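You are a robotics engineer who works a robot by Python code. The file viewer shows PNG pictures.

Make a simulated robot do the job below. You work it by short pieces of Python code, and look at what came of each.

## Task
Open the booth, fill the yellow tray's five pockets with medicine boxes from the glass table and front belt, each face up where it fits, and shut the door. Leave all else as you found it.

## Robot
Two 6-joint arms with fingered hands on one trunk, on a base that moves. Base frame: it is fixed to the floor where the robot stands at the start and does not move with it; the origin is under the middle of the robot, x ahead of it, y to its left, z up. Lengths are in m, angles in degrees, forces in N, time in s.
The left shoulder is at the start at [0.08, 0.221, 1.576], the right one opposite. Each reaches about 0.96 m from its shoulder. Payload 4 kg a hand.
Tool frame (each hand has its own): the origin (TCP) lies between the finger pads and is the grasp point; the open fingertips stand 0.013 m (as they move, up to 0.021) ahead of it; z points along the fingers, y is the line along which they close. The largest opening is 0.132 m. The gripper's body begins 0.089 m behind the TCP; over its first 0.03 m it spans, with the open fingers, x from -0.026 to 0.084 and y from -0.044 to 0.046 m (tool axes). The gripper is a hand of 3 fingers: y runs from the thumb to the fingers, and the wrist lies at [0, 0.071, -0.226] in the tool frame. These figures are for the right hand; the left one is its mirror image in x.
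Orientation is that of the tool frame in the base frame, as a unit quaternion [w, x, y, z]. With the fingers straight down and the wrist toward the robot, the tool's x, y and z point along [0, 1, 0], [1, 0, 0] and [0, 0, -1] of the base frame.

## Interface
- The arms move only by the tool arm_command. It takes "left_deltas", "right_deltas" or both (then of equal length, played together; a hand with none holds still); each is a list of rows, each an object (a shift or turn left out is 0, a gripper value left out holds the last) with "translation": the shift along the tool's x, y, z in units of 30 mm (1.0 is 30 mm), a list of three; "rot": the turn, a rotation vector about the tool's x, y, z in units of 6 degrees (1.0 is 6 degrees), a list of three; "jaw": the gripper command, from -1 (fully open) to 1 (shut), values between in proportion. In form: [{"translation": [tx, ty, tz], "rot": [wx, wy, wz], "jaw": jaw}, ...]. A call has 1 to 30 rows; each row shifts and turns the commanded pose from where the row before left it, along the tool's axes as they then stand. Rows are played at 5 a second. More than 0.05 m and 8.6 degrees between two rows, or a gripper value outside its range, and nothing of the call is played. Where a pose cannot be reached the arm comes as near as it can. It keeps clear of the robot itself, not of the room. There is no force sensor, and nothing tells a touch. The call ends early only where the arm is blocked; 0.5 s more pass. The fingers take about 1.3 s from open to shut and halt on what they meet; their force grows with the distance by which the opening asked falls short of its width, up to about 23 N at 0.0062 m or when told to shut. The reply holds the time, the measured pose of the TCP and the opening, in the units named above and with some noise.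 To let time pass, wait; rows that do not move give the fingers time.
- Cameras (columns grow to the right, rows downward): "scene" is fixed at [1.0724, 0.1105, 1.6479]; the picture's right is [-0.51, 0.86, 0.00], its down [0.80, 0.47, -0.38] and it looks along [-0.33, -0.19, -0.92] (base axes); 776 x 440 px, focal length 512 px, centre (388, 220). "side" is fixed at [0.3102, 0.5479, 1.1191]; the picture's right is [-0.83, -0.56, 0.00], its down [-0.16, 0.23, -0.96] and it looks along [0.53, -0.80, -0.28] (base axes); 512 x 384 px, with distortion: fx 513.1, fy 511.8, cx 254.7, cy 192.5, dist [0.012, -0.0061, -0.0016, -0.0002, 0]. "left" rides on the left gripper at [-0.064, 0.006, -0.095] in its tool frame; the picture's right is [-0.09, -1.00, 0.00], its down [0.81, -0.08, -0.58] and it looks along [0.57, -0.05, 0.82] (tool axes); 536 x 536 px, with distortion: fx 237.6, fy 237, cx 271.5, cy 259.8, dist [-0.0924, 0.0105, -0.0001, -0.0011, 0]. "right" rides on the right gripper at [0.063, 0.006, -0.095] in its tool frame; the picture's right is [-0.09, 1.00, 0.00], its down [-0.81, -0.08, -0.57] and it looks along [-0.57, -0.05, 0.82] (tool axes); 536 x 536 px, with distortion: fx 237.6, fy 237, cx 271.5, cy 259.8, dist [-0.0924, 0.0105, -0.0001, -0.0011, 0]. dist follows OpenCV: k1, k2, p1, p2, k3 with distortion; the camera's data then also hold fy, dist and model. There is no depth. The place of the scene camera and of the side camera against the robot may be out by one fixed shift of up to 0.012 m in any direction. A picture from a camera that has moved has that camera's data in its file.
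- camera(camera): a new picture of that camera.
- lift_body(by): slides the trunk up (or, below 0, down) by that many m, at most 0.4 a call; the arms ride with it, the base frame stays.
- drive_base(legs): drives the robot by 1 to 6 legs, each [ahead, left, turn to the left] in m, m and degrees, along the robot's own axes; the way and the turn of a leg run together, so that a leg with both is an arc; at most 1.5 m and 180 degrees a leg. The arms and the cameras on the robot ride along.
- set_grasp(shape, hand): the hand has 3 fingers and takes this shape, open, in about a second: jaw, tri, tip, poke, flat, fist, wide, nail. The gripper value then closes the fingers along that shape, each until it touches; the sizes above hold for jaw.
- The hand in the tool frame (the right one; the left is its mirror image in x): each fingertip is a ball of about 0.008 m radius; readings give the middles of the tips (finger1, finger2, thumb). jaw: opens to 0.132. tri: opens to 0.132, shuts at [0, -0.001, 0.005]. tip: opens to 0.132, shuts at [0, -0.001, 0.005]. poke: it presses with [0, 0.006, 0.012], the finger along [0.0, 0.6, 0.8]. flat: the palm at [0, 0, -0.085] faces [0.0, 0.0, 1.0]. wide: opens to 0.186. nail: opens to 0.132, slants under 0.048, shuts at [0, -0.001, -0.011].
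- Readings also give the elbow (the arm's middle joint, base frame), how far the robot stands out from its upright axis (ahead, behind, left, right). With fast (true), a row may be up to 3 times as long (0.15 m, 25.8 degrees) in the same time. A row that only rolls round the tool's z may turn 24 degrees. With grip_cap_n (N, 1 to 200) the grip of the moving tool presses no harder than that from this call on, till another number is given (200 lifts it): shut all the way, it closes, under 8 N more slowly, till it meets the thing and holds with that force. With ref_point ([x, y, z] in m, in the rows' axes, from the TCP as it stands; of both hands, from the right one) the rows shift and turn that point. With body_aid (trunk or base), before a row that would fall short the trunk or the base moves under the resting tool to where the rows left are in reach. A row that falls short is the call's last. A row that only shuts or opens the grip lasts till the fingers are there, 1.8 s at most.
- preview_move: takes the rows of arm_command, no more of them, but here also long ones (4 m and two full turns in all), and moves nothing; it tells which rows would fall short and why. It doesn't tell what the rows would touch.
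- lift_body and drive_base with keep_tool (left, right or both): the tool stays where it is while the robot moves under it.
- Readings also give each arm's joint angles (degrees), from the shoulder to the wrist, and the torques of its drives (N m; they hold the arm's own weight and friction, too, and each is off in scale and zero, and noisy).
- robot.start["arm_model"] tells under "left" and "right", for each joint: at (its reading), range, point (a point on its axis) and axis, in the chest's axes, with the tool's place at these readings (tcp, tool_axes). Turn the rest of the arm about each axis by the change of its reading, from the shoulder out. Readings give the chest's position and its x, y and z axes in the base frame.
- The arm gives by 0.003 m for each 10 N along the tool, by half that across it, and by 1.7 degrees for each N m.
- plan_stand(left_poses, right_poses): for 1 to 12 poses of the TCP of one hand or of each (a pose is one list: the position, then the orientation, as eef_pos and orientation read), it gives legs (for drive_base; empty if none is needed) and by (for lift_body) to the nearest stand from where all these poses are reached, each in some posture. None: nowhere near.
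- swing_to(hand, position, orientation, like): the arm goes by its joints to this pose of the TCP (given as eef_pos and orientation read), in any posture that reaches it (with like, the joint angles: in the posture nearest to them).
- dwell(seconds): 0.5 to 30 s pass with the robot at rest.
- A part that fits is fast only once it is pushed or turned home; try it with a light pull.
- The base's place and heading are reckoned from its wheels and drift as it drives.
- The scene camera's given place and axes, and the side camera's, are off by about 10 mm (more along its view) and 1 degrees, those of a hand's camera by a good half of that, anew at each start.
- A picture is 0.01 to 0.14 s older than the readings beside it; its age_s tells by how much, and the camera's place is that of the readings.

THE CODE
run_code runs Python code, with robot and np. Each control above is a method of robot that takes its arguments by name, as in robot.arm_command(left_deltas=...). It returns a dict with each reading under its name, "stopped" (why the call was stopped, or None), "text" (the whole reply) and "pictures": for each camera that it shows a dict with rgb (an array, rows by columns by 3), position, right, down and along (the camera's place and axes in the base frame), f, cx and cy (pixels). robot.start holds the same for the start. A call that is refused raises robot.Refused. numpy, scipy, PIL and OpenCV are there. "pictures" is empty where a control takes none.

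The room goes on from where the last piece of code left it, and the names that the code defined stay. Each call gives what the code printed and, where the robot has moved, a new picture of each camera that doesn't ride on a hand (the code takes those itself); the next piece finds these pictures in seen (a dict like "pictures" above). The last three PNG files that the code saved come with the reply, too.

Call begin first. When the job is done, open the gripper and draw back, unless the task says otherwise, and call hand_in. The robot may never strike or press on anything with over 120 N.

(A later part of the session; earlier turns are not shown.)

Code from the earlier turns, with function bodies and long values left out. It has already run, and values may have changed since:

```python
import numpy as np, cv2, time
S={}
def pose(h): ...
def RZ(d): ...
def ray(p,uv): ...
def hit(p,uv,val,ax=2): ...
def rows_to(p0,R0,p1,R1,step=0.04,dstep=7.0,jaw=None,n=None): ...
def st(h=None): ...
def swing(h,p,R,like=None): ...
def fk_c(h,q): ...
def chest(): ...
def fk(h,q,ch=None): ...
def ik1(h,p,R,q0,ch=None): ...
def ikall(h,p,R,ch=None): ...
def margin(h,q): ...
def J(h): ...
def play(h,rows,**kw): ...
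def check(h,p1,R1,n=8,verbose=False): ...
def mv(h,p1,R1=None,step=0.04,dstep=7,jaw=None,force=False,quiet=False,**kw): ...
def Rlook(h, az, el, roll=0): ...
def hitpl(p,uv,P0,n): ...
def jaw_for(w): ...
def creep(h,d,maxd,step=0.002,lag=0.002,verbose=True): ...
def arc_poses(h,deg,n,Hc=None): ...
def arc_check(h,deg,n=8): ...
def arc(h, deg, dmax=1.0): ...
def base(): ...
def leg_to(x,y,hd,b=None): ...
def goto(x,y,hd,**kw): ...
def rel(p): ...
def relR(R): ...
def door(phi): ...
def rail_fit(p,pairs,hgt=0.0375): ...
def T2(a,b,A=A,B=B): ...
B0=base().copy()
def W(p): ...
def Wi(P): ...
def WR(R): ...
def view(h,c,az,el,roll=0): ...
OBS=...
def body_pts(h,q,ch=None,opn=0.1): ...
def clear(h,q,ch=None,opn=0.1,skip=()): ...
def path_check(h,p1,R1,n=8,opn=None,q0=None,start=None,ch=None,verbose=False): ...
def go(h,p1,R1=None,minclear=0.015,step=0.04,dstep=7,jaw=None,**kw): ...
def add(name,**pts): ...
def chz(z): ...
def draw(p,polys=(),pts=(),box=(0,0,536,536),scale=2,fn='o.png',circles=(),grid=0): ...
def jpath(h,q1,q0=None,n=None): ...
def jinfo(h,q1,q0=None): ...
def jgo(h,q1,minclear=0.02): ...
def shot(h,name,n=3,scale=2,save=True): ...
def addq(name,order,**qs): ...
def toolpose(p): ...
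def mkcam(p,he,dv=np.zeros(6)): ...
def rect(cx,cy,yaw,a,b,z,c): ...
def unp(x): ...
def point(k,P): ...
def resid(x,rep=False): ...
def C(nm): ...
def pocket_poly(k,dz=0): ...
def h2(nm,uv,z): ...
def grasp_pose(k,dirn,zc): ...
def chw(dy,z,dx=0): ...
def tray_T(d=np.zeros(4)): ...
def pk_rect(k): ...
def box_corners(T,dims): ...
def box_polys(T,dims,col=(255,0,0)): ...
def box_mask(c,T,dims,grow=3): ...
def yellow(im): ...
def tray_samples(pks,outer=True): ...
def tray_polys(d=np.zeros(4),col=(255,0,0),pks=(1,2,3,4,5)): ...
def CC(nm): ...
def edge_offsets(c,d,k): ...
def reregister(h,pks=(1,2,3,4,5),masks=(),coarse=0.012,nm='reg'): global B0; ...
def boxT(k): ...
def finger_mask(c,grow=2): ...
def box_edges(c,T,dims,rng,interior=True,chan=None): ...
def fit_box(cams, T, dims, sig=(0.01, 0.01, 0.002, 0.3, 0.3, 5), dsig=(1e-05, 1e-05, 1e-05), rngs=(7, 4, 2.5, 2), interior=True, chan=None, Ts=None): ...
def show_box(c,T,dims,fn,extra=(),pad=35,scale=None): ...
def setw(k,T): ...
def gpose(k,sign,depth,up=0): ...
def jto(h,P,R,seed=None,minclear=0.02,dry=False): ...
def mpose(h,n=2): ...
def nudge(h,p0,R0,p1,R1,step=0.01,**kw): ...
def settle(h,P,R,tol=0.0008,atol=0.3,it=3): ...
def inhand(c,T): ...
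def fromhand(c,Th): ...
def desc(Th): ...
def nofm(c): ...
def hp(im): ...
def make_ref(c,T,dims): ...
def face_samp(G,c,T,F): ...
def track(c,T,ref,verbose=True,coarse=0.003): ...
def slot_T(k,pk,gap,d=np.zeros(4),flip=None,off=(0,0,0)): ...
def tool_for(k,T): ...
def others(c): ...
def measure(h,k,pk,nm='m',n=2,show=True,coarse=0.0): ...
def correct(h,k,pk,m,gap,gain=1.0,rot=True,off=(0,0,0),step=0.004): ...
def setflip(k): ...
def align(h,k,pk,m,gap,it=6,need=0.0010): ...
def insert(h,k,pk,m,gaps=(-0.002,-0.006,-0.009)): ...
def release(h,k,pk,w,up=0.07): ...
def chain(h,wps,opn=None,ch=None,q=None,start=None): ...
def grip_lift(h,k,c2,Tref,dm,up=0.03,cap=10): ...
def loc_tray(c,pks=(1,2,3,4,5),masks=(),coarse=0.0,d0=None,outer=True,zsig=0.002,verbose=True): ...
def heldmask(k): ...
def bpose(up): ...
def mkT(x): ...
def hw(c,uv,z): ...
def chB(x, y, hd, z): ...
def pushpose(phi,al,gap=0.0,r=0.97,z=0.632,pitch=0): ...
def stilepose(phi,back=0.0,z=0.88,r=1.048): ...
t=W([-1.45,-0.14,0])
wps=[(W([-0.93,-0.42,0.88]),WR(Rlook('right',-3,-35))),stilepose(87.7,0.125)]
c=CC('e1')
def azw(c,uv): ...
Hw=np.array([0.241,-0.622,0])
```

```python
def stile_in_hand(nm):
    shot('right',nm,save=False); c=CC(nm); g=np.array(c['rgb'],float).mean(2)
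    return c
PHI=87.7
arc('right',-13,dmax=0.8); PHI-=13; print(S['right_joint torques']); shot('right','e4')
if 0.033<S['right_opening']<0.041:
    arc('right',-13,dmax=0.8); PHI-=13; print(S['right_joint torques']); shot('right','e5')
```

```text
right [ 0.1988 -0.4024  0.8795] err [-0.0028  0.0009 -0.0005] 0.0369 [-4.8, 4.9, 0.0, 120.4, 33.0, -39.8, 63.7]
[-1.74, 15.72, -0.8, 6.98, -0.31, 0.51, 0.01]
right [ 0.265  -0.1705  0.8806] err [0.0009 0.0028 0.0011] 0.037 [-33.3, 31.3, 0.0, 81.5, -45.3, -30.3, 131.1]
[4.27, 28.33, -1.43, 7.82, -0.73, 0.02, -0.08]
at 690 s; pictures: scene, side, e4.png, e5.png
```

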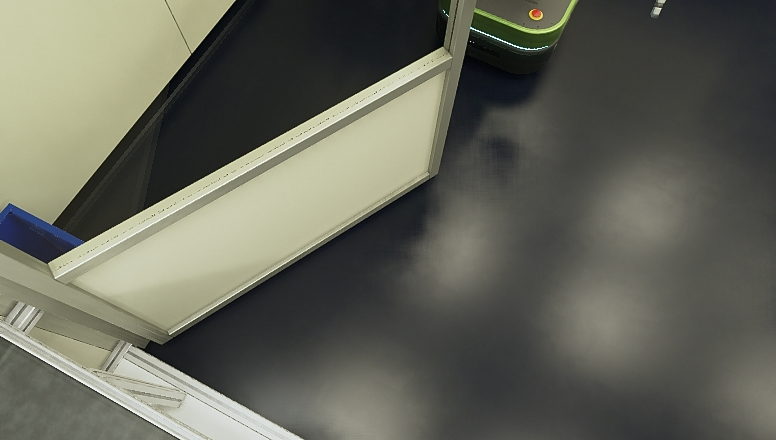

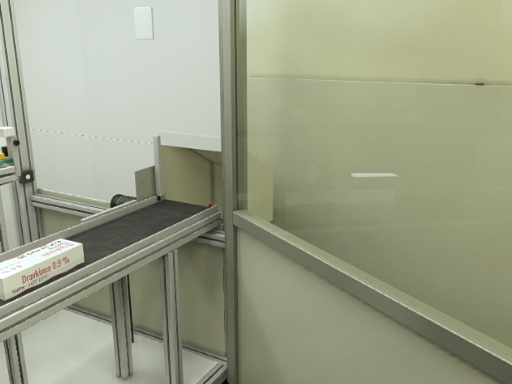

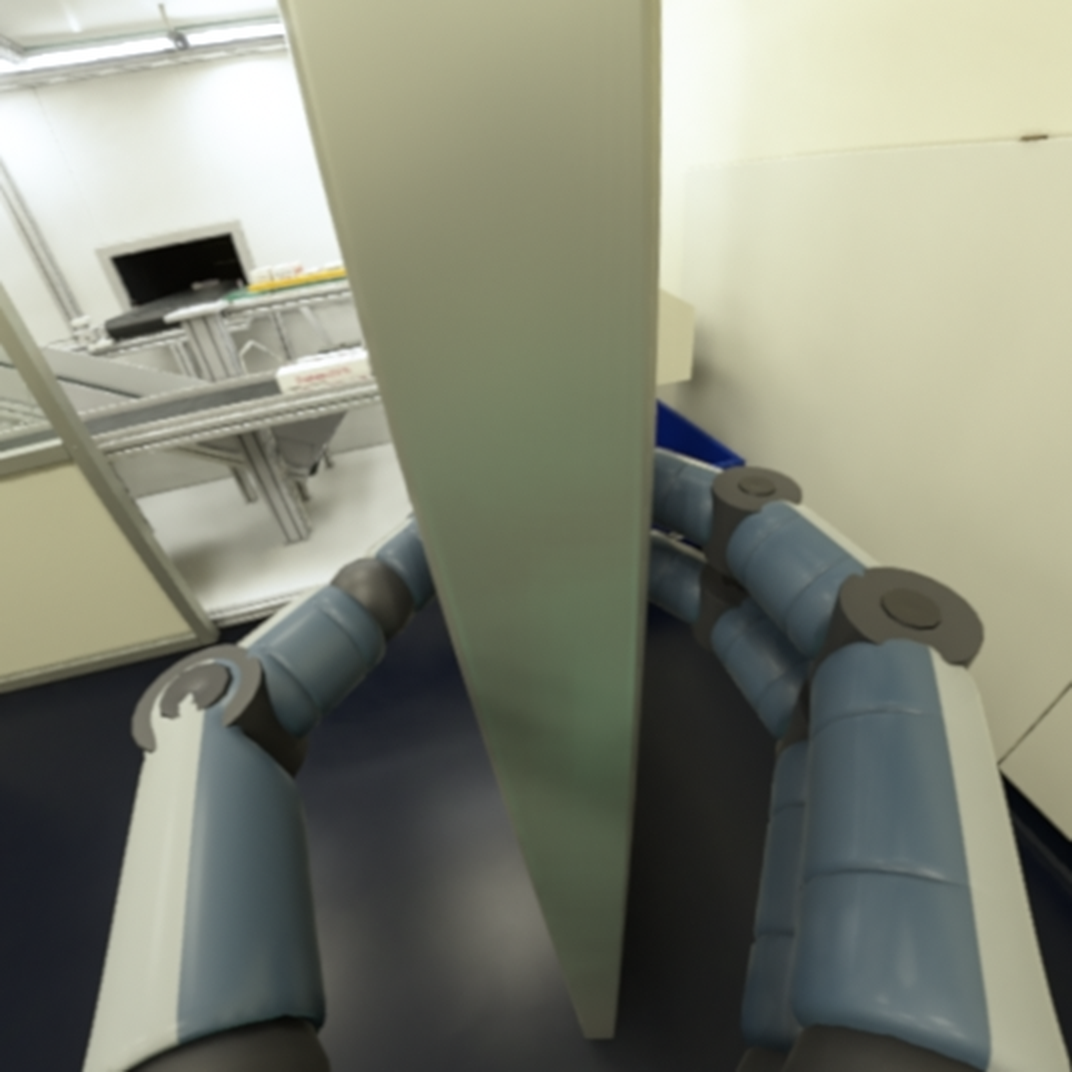

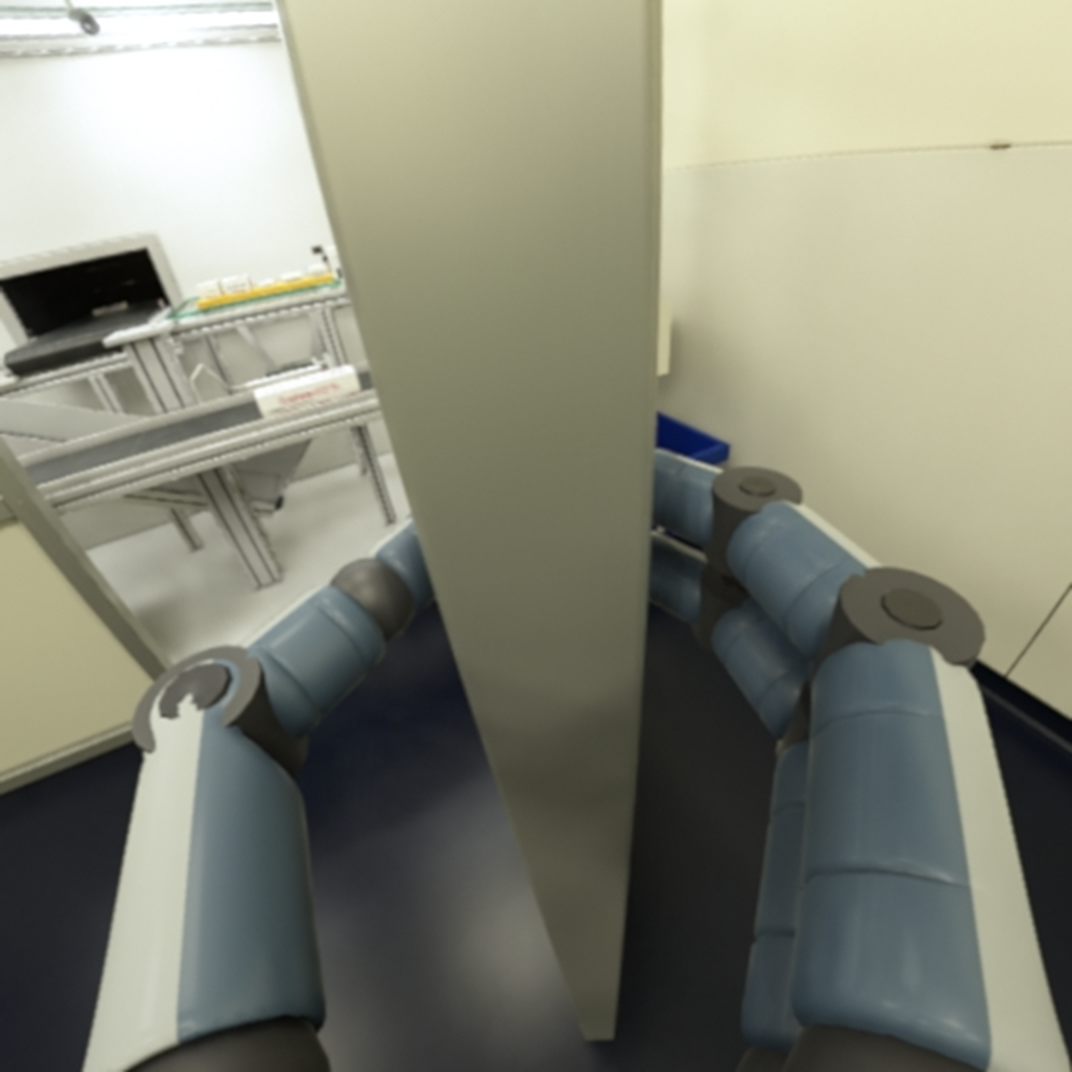

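```python
play('right',[{'jaw':jaw_for(0.085)}]); print(S['right_opening'])
p,R=pose('right'); go('right',p-R[:,2]*0.10,R,step=0.025)
def set_door(phi):
    for k in [k for k in OBS if k.startswith('rd')]: del OBS[k]
    u,n=door(phi)
    for i,r in enumerate(np.arange(1.046,0.5,-0.025)):
        c=Hw+r*u+0.022*n; OBS['rd%d'%i]=([c[0]-0.02,c[1]-0.02,0],[c[0]+0.02,c[1]+0.02,1.56])
set_door(PHI)
shot('right','e6')
u,n=door(PHI)
ch=chB(-1.22,0.0,0,chest()[0][2]); q=np.array([10,0,0,90,90,-80,0.])
for phi,al,gap in [(61.7,55,0.12),(61.7,55,0),(52,60,0),(44,65,0),(40,68,0)]:
    q,e=ik1('right',*pushpose(phi,al,gap,r=0.98),q,ch); print('   ',phi,al,q.round(0),round(e,4),clear('right',q,ch,0.0))
print(Wi(pushpose(61.7,55,0.12,r=0.98)[0]))
```

```text
0.0836
right W [-0.7569 -0.0574  0.8779] err [-0.0001  0.0001 -0.    ] ang 0.0 open 0.0836 J [-42.4, 25.1, 0.0, 91.6, -52.6, -39.3, 135.5] (0.188, 'upper-stab')
    61.7 55 [  38.   -2.    0.   86.   88. -104.   -6.] 0.0 (0.114, 'thumb-rd3')
    61.7 55 [ 19.  -2.   0.  86.  91. -85.  -6.] 0.0 (-0.004, 'thumb-rd3')
    52 60 [ -5.   8.   0.  75.  95. -57.  -9.] 0.0 (-0.047, 'palm-rd0')
    44 65 [-17.  28.   0.  45. 108. -45. -25.] 0.0 (-0.05, 'wrist-rd0')
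    40 68 [-21.  47.   0.  12. 123. -46. -44.] 0.0164 (-0.017, 'fore-rd0')
[-0.6866 -0.2775  0.632 ]
at 695 s; pictures: scene, side, e6.png
```

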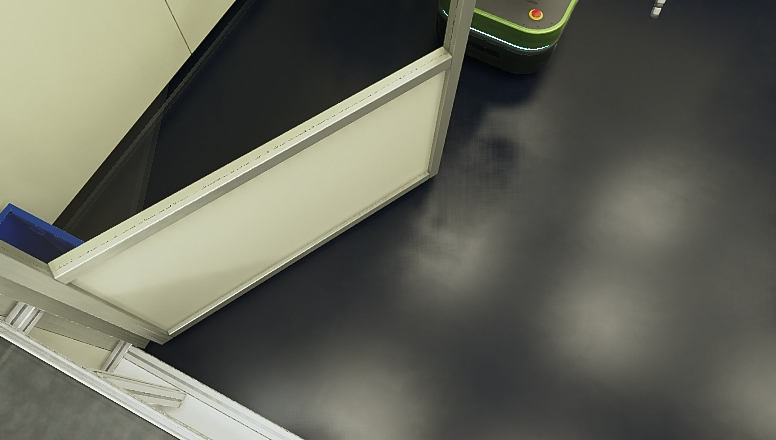

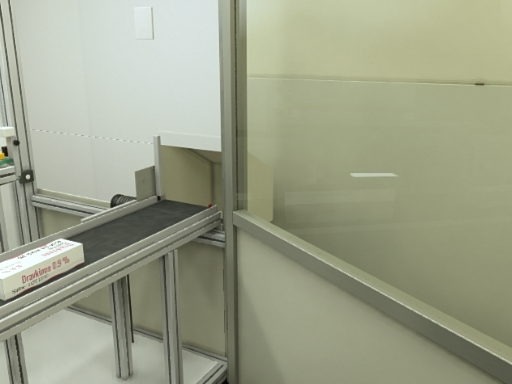

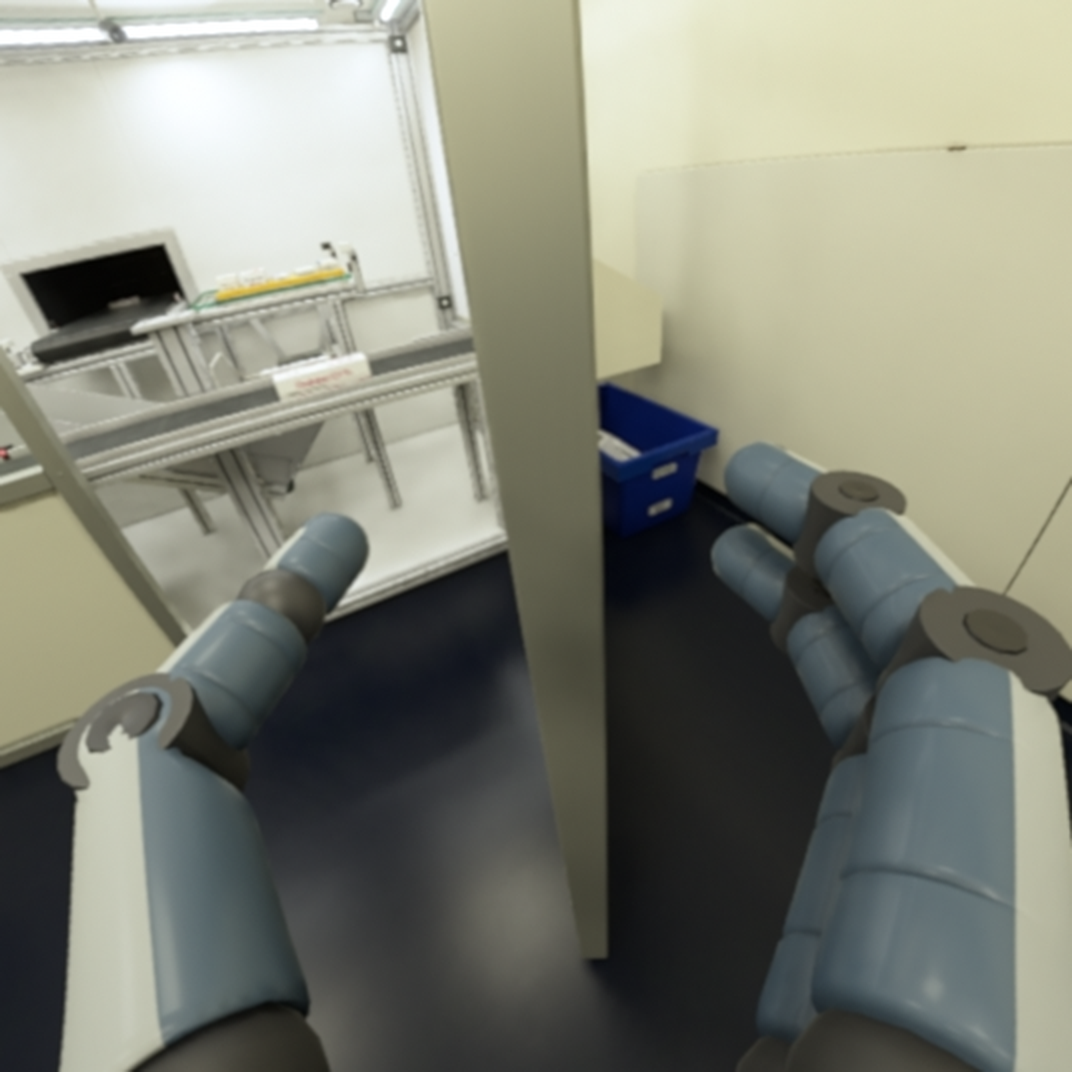

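```python
play('right',[{'jaw':1}],grip_cap_n=20)
wps=[(W([-0.83,-0.24,0.86]),WR(Rlook('right',-8,-35))),(W([-0.82,-0.36,0.72]),WR(Rlook('right',15,-35)))]
chain('right',wps)
for P,R in wps: go('right',P,R,minclear=0.05)
t=W([-1.20,-0.02,0]); goto(t[0],t[1],B0[2],keep_tool='right'); print(Wi([*base()[:2],0]),Wi(pose('right')[0]),J('right'))
go('right',*pushpose(PHI,55,0.10,r=0.98),minclear=0.05)
shot('right','p0')
```

```text
[-0.83 -0.24  0.86] {'err': 0.0, 'margin': 20.5, 'jump': 12, 'clear': (0.06, 'thumb-rd0'), 'q': array([-15.,  -4.,   0., 127.,  29., -37.,  66.])}
[-0.82 -0.36  0.72] {'err': 0.0, 'margin': 22.1, 'jump': 14, 'clear': (0.171, 'thumb-rd0'), 'q': array([ 19.,  -1.,   0.,  99.,  88., -75.,   9.])}
right W [-0.8299 -0.2408  0.8588] err [ 0.0002 -0.0008 -0.0012] ang 0.3 open 0.0 J [-15.5, -4.1, 0.0, 127.0, 28.6, -36.1, 66.5] (0.06, 'thumb-rd0')
right W [-0.82   -0.3603  0.7202] err [ 0.0001 -0.0003  0.0002] ang 0.1 open 0.0 J [19.2, -1.5, 0.0, 100.3, 87.6, -74.5, 9.1] (0.171, 'thumb-rd0')
base [-0.3166, -0.1911, 7.3] None
[-1.2513 -0.0472  0.    ] [-0.8152 -0.3572  0.7208] [  54.7  -17.6    0.   115.2   92.7 -109.5    8. ]
right W [-0.676  -0.2592  0.632 ] err [0.001  0.0008 0.    ] ang 0.3 open 0.0 J [26.0, -2.3, 0.0, 86.1, 89.9, -92.4, -6.3] (0.094, 'thumb-rd3')
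at 710 s; pictures: scene, side, p0.png
```

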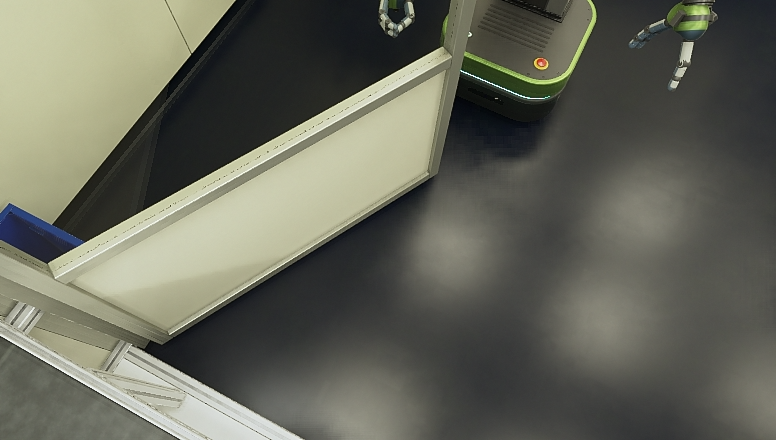

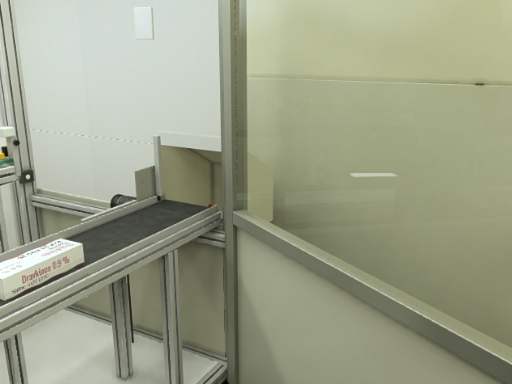

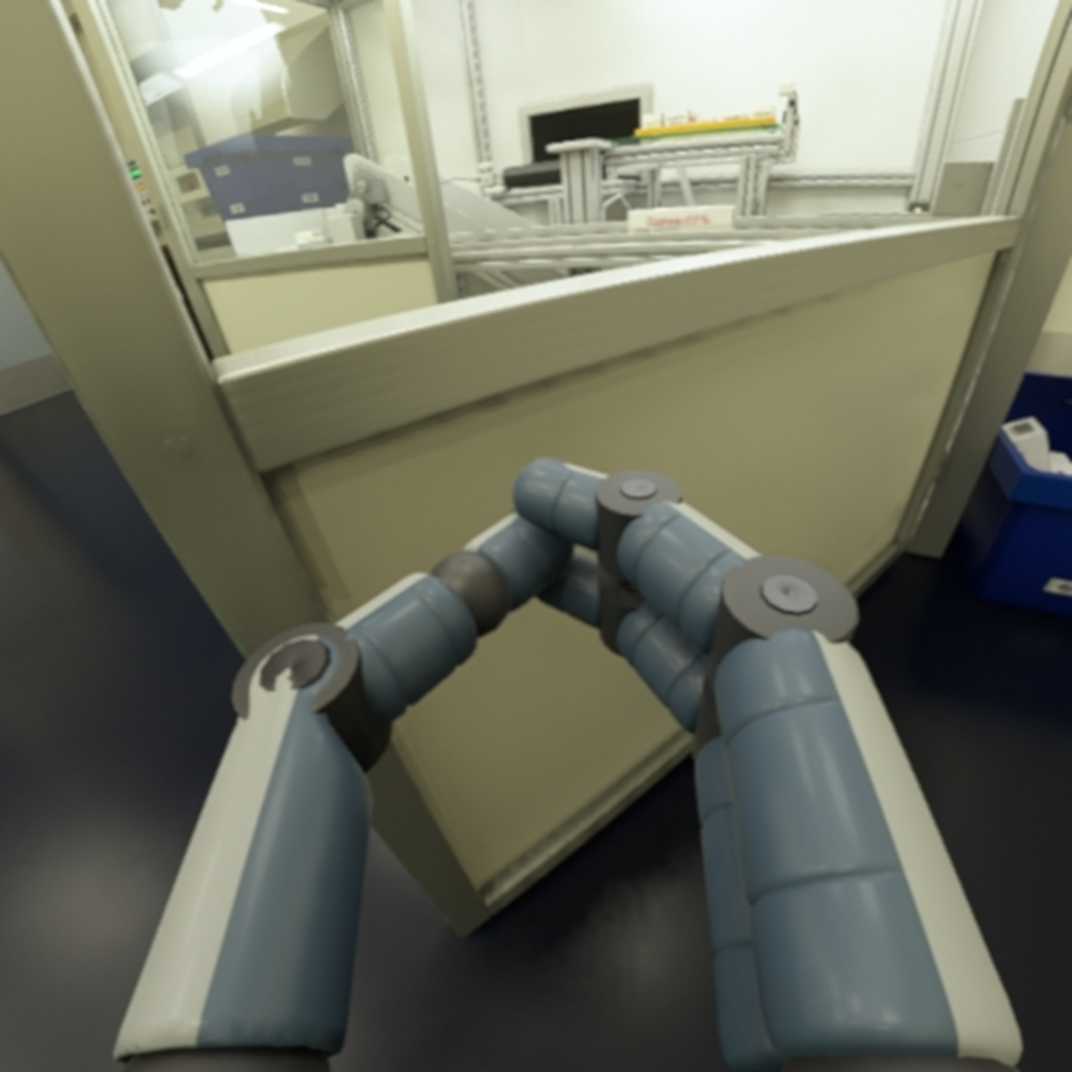

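```python
c=CC('p0')
def dc(P,phi): u,n=door(phi); w=Wi(P)-Hw; return np.array([w@u,w@n,w[2]]).round(4)
for P in rail_fit(c,[((219,378),(261,473)),((500,308),(510,402))]): print('fit',dc(P,PHI))
for uv in [(219,378),(400,333),(600,288),(800,250)]: print('top',dc(hit(c,np.array(uv)/2,0.651),PHI))
for uv in [(261,473),(400,434),(600,370),(800,305),(1005,246)]: print('bot',dc(hit(c,np.array(uv)/2,0.613),PHI))
print('foot',dc(hit(c,np.array((467,937))/2,0.02),PHI))
```

```text
fit [1.0297 0.0022 0.6413]
fit [ 0.9313 -0.0221  0.6464]
top [1.0314 0.0466 0.651 ]
top [0.9509 0.043  0.651 ]
top [0.8261 0.0446 0.651 ]
top [0.6024 0.0502 0.651 ]
bot [1.0308 0.0261 0.613 ]
bot [0.9699 0.0173 0.613 ]
bot [0.8507 0.017  0.613 ]
bot [0.628 0.028 0.613]
bot [-0.033   0.0517  0.613 ]
foot [1.0661 0.0069 0.02  ]
at 710 s; pictures: none, as the robot has not moved
```

```python
for k in [k for k in OBS if k.startswith('rd')]: del OBS[k]
def push(seq,per=0.012):
    # seq: list of (phi,al,gap); smooth start and stop, about `per` m a row
    seq=np.array(seq,float); L=np.r_[0,np.cumsum([np.linalg.norm(pushpose(*a,r=0.98,z=0.636)[0]-pushpose(*b,r=0.98,z=0.636)[0]) for a,b in zip(seq[:-1],seq[1:])])]
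    n=int(np.ceil(L[-1]/per*1.5)); s=np.linspace(0,1,n+1); s=(3*s**2-2*s**3)*L[-1]
    P=[pushpose(*[np.interp(x,L,seq[:,j]) for j in range(3)],r=0.98,z=0.636) for x in s]; P[0]=pose('right')
    q=J('right')
    for p,R in P[1:]:
        q,e=ik1('right',p,R,q)
        if e>0.002: raise RuntimeError(f'ik {e} {q}')
    rows=[]
    for a,b in zip(P[:-1],P[1:]): rows+=rows_to(a[0],a[1],b[0],b[1],n=1)
    r=play('right',rows); print('W',Wi(pose('right')[0]),'err',(pose('right')[0]-P[-1][0]).round(4),J('right'),S['right_joint torques'],r['stopped'])
go('right',*pushpose(PHI,55,0.02,r=0.98,z=0.636),step=0.025)
push([(PHI,55,0.02),(PHI,55,0),(PHI-1.5,56,0)],per=0.005); shot('right','p1')
push([(PHI-1.5,56,0),(47,64,0)],per=0.013); PHI=47; shot('right','p2')
```

```text
right W [-0.6399 -0.1898  0.6372] err [-0.0007 -0.0004  0.0012] ang 0.1 open 0.0 J [13.7, -0.9, 0.0, 85.6, 91.0, -80.2, -5.4] (0.396, 'upper-stab')
W [-0.6178 -0.1502  0.636 ] err [-0.0002 -0.0011  0.    ] [  7.    1.2   0.   82.9  91.8 -73.2  -6.6] [-2.4, 14.92, -1.32, 7.99, 0.56, -0.37, -0.18] None
W [-0.4852  0.0373  0.6375] err [0.0008 0.0024 0.0015] [-17.2  26.7   0.   47.8 106.2 -45.9 -22.3] [-1.96, 25.62, -1.07, 8.69, 0.16, -0.73, -0.2] None
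at 725 s; pictures: scene, side, p1.png, p2.png
```

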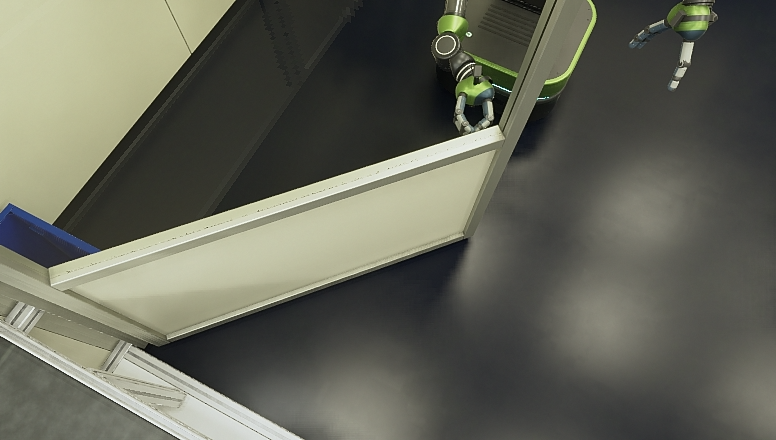

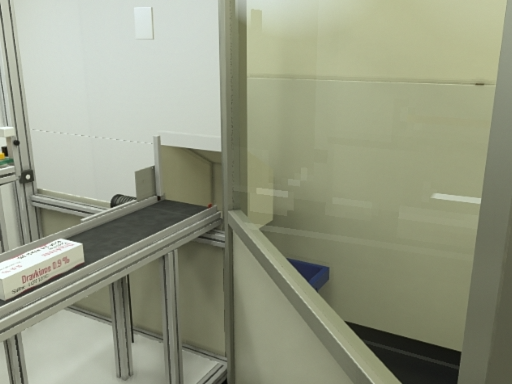

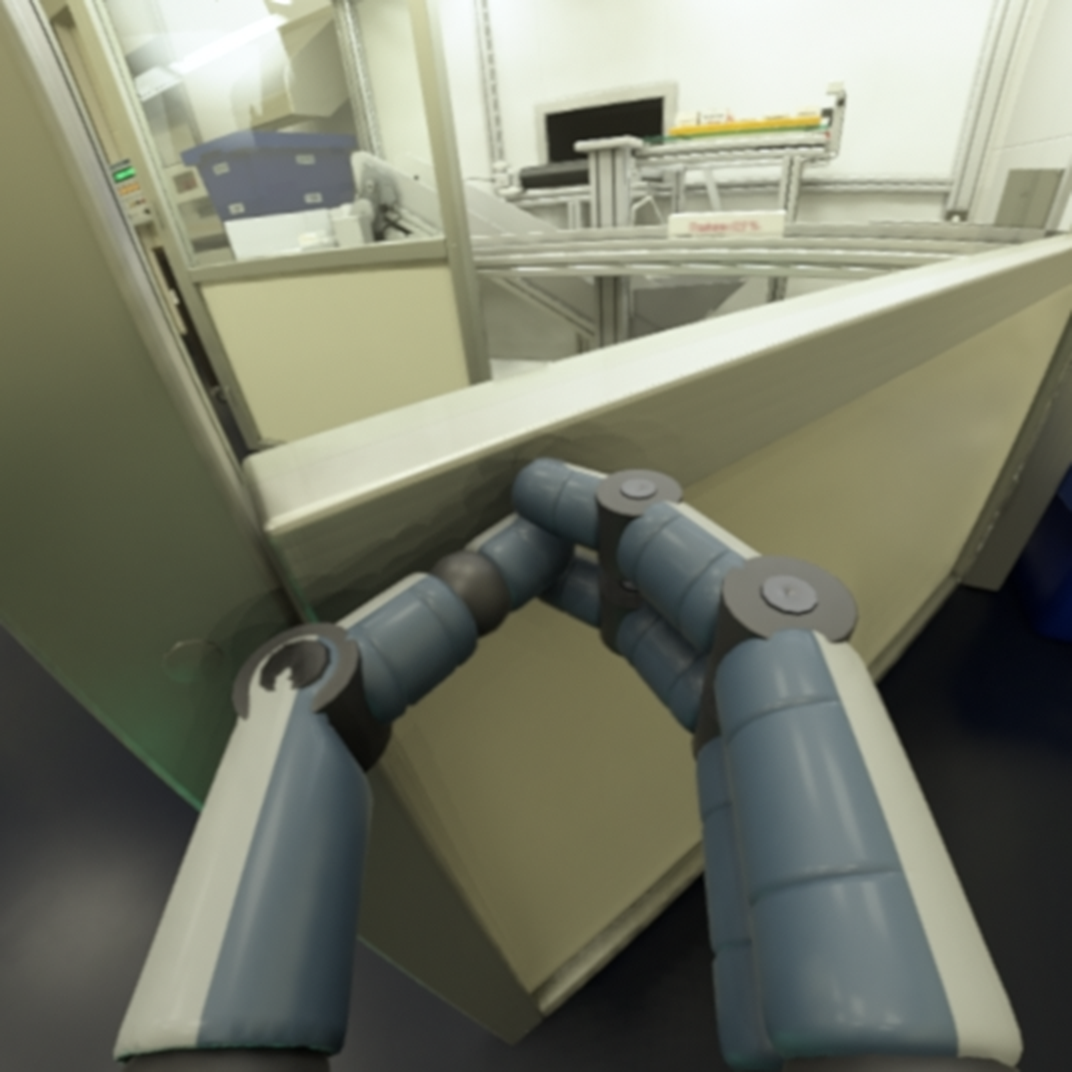

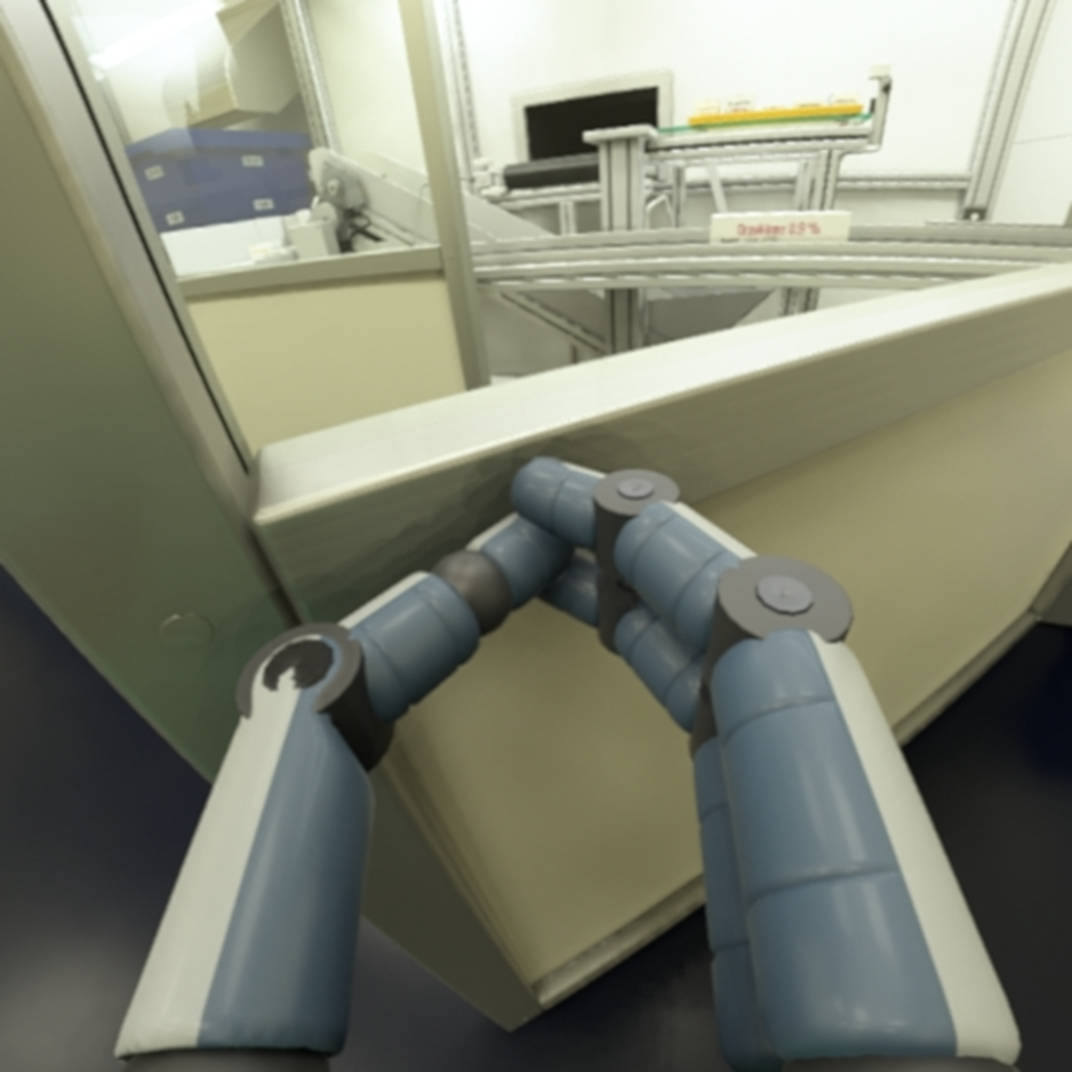

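```python
def stage(bx,by,al0,phi1,al1,check=True):
    global PHI
    ch=chB(bx,by,0,chest()[0][2]); q=J('right')
    for a in [(PHI,al0,0.04),((PHI+phi1)/2,(al0+al1)/2,0),(phi1,al1,0)]:
        q,e=ik1('right',*pushpose(*a,r=0.98,z=0.636),q,ch); print('  ',a,q.round(0),round(e,4))
        if e>0.002: raise RuntimeError('ik')
    go('right',*pushpose(PHI,al0,0.04,r=0.98,z=0.636),step=0.02)
    t=W([bx,by,0]); goto(t[0],t[1],B0[2],keep_tool='right'); print(Wi([*base()[:2],0]),Wi(pose('right')[0]),J('right'))
    push([(PHI,al0,0.04),(PHI,al0,0),(PHI-1.5,al0+0.5,0)],per=0.007)
    push([(PHI-1.5,al0+0.5,0),(phi1,al1,0)],per=0.013); PHI=phi1; shot('right','p')
stage(-1.0,0.22,58,30,72)
```

```text
(47, 58, 0.04) [ 31. -20.   0. 103.  91. -86.  -7.] 0.0
   (38.5, 65.0, 0) [ -2.  -6.   0.  90.  94. -51.  -7.] 0.0
   (30, 72, 0) [-13.  15.   0.  66. 102. -40. -15.] 0.0
right W [-0.5151  0.0043  0.6344] err [-0.0009 -0.0011 -0.0016] ang 0.3 open 0.0 J [-17.3, 17.4, 0.0, 62.0, 103.6, -38.8, -17.0] (0.397, 'upper-stab')
base [-0.0971, 0.1128, 7.5] None
[-0.9955  0.2268  0.    ] [-0.5116  0.0095  0.6334] [ 31.2 -20.3   0.  102.8  90.6 -86.1  -7.3]
W [-0.4684  0.0551  0.6383] err [0.0006 0.0018 0.0023] [ 17.3 -17.9   0.  101.6  91.9 -71.1  -6.7] [-2.33, 4.23, -1.3, 8.39, 0.49, -0.41, -0.23] None
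W [-0.2613  0.2174  0.6361] err [ 0.0006 -0.0019  0.0001] [-11.9  13.7   0.   67.2 101.2 -40.8 -14.4] [-1.62, 20.7, -1.35, 8.6, 0.16, -0.58, -0.2] None
at 752 s; pictures: scene, side, p.png
```

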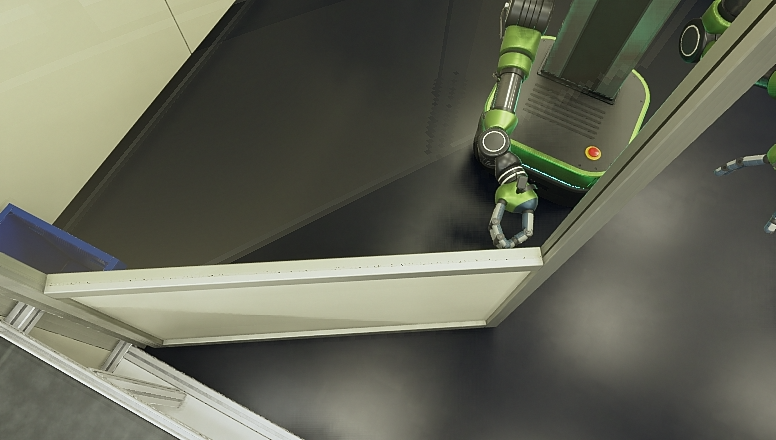

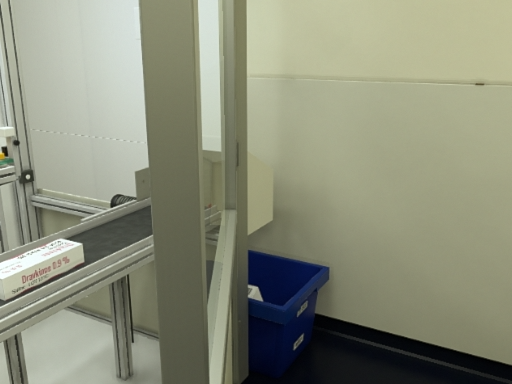

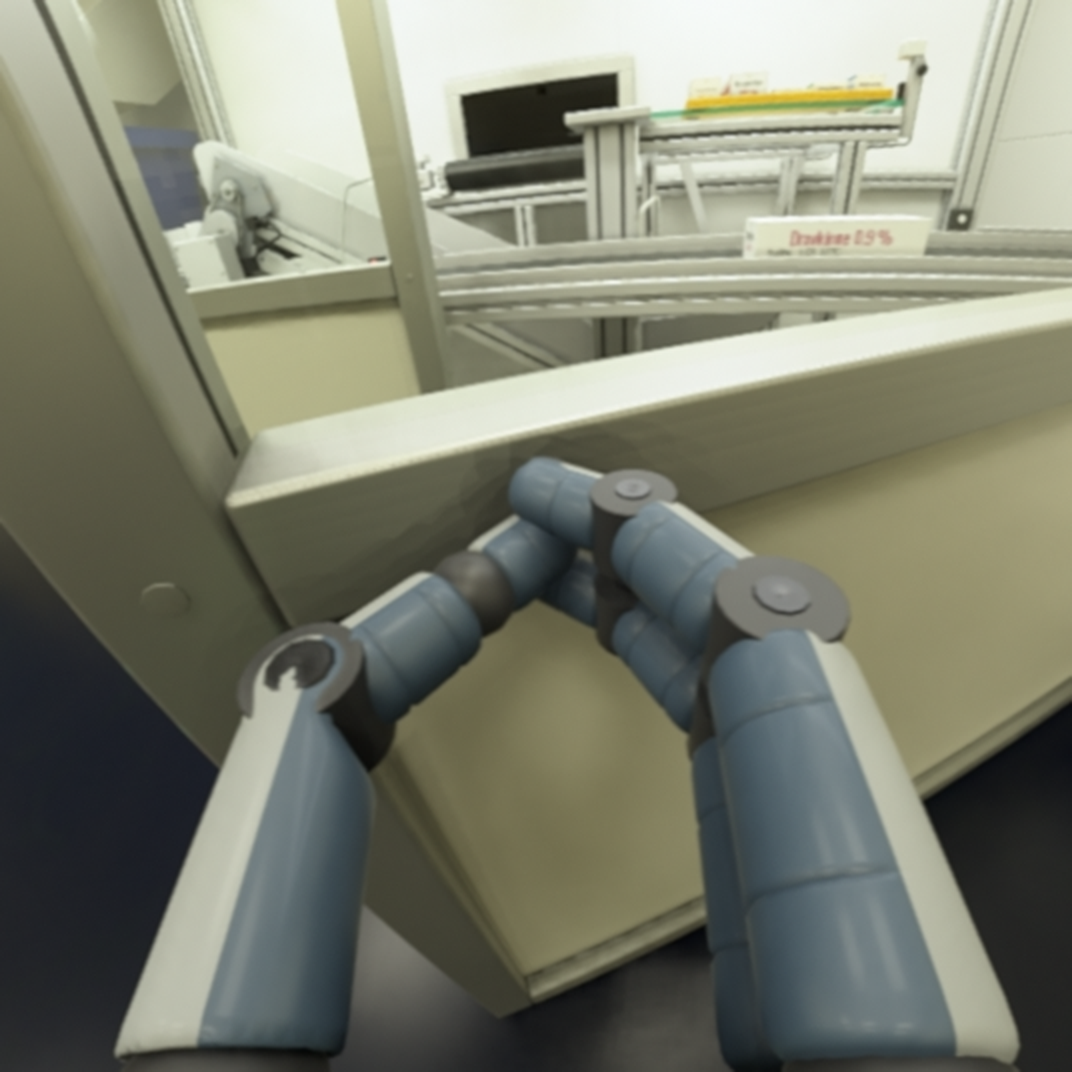

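```python
stage(-0.78,0.42,72,14,84)
```

```text
(30, 72, 0.04) [ 30. -21.   0. 104.  91. -82.  -8.] 0.0
   (22.0, 78.0, 0) [  4.  -3.   0.  87.  94. -54.  -7.] 0.0
   (14, 84, 0) [ -3.  18.   0.  61. 101. -46. -15.] 0.0
right W [-0.2967  0.2011  0.6366] err [-0.0006  0.0016  0.0006] ang 0.3 open 0.0 J [-10.4, 7.2, 0.0, 76.1, 97.1, -41.8, -9.5] (0.527, 'thumb-ldoor')
base [0.0886, 0.3347, 7.5] None
[-0.7834  0.4237  0.    ] [-0.2948  0.2061  0.6356] [ 29.8 -22.    0.  104.4  90.9 -81.6  -7.5]
W [-0.2383  0.231   0.6357] err [ 0.0012 -0.0012 -0.0003] [ 18.5 -16.5   0.  100.   92.6 -69.4  -6.8] [-2.45, 6.89, -0.96, 8.17, 0.47, -0.32, -0.26] None
W [-0.009   0.3269  0.6373] err [-0.0005  0.0011  0.0013] [ -2.6  17.    0.   62.8 100.1 -45.9 -14.6] [-1.97, 22.55, -0.97, 8.96, 0.23, -0.61, -0.18] None
at 776 s; pictures: scene, side, p.png
```

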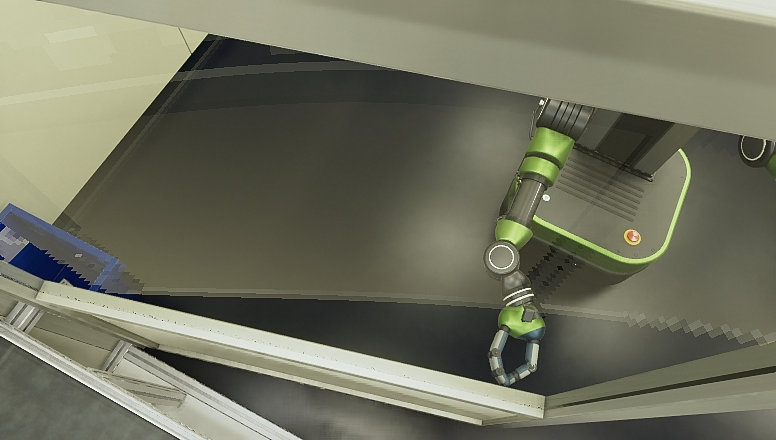

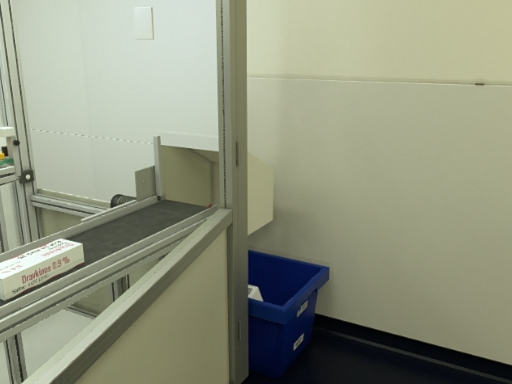

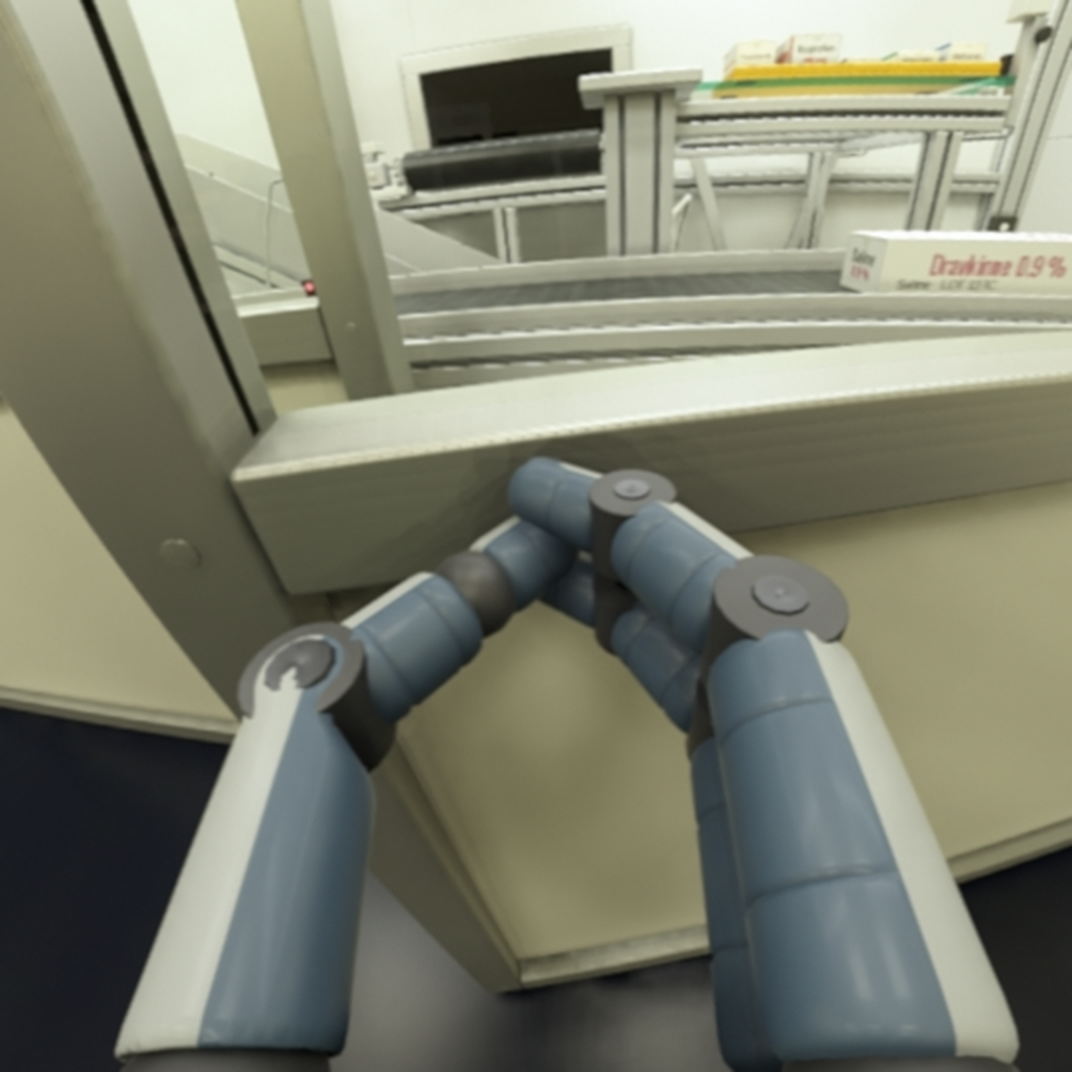

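```python
stage(-0.53,0.54,84,4.5,88)
```

```text
(14, 84, 0.04) [ 29. -24.   0. 105.  92. -77.  -9.] 0.0
   (9.25, 86.0, 0) [ 12. -10.   0.  94.  94. -58.  -7.] 0.0
   (4.5, 88, 0) [  7.   1.   0.  83.  95. -49.  -8.] 0.0
right W [-0.0469  0.3158  0.6347] err [ 0.0006 -0.0003 -0.0013] ang 0.1 open 0.0 J [-1.4, 10.1, 0.0, 72.1, 97.5, -46.8, -10.7] (0.251, 'thumb-ldoor')
base [0.2978, 0.4622, 7.7] None
[-0.5599  0.524   0.    ] [-0.0452  0.3189  0.6354] [ 21.8 -20.6   0.  103.1  92.7 -70.1  -7.7]
W [0.0169 0.333  0.6348] err [ 0.0004  0.0011 -0.0012] [ 14.1 -13.1   0.   97.2  93.3 -61.   -7. ] [-1.3, 7.82, -1.32, 8.78, 0.37, -0.52, -0.17] None
W [0.1521 0.3529 0.6367] err [ 0.0004 -0.001   0.0007] [  4.7   5.6   0.   78.   96.1 -47.5  -9. ] [-2.42, 17.11, -1.3, 8.64, 0.26, -0.37, -0.28] None
at 798 s; pictures: scene, side, p.png
```

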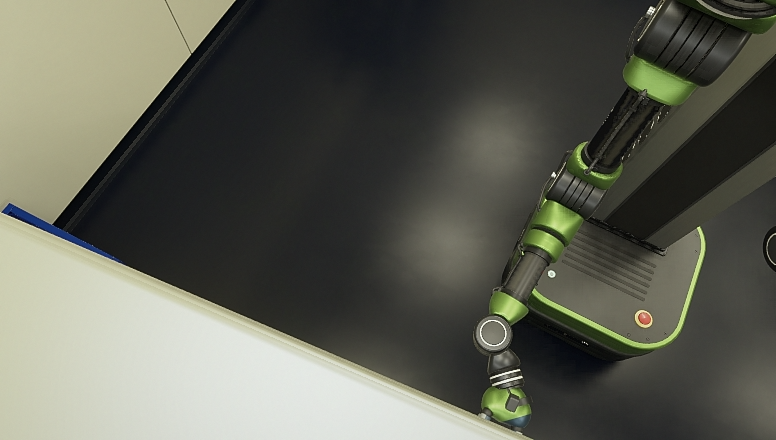

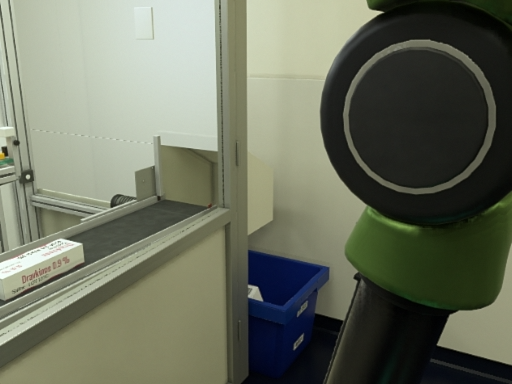

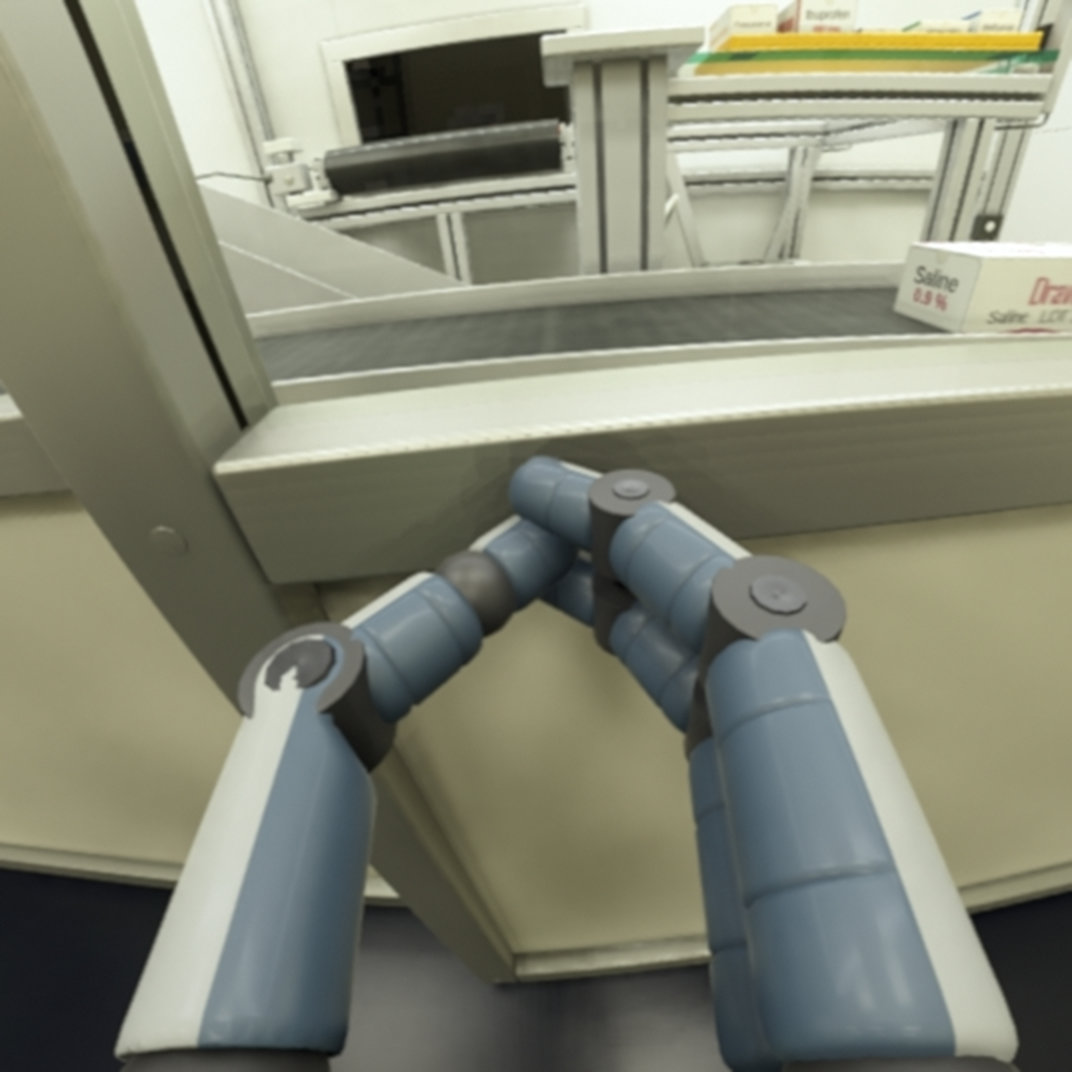

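```python
c=CC('p')
print('right door foot',hw(c,(499,986),0.02),hw(c,(700,967),0.02),hw(c,(1060,893),0.02))
print('left door foot',hw(c,(5,868),0.02),hw(c,(165,890),0.02),hw(c,(385,906),0.02))
print('rail',[Wi(P) for P in rail_fit(c,[((216,471),(274,585))],hgt=0.04)], Wi(pose('right')[0]))
```

```text
right door foot [0.1525 0.4554 0.02  ] [0.1756 0.2354 0.02  ] [ 0.2262 -0.2082  0.02  ]
left door foot [0.1987 1.204  0.02  ] [0.2075 0.9196 0.02  ] [0.2221 0.6072 0.02  ]
rail [array([0.1662, 0.4394, 0.6335])] [0.1522 0.3531 0.6366]
at 798 s; pictures: none, as the robot has not moved
```

```python
push([(4.5,88,0),(1.9,89,0)],per=0.005); shot('right','p3')
d=W([1,0.0,0])-W([0,0,0])
print(creep('right',d,0.045,step=0.0025,lag=0.003))
shot('right','p4'); print(Wi(pose('right')[0]),S['right_fingertips'])
```

```text
W [0.1958 0.3585 0.6359] err [-0.0007  0.0014 -0.0001] [  2.7  12.4   0.   69.2  98.9 -43.8 -12.3] [-1.87, 19.53, -1.32, 8.58, 0.27, -0.56, -0.22] None
2.5 3.1 [1.0714 0.392  0.637 ] [-1.53, 20.02, -1.16, 8.59, 0.18, -0.58, -0.22]
5.0 3.9 [1.072  0.3937 0.636 ] [-1.63, 20.79, -1.05, 8.69, 0.13, -0.6, -0.13]
7.5 8.3 [1.0764 0.3937 0.6362] [-1.96, 21.04, -0.98, 8.79, 0.22, -0.57, -0.19]
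10.0 11.3 [1.0793 0.3947 0.636 ] [-1.44, 21.13, -1.27, 8.85, 0.23, -0.62, -0.21]
12.5 13.7 [1.0818 0.3941 0.6365] [-2.05, 21.32, -1.18, 8.43, 0.26, -0.46, -0.27]
15.0 15.9 [1.0841 0.394  0.6359] [-1.37, 21.67, -1.14, 8.9, 0.19, -0.62, -0.21]
17.5 18.2 [1.0865 0.3929 0.636 ] [-2.23, 21.51, -1.02, 8.51, 0.25, -0.49, -0.27]
20.0 20.2 [1.0883 0.3944 0.6375] [-2.58, 22.23, -1.27, 8.64, 0.3, -0.47, -0.24]
22.5 22.5 [1.0905 0.3959 0.6348] [-1.13, 22.65, -1.19, 8.47, 0.28, -0.63, -0.29]
25.0 22.9 [1.0909 0.3954 0.6347] [-2.56, 24.15, -1.05, 8.93, 0.11, -0.26, -0.08]
27.5 22.7 [1.0908 0.3952 0.6344] [-2.31, 26.22, -1.41, 8.57, 0.14, 0.03, -0.04]
(True, np.float64(0.0047648605459574105))
[0.2191 0.3567 0.6353] [[0.0123, 0.0012, 0.0031], [-0.0125, 0.0007, 0.0036], [-0.0005, 0.002, 0.0014]]
at 821 s; pictures: scene, side, p3.png, p4.png
```

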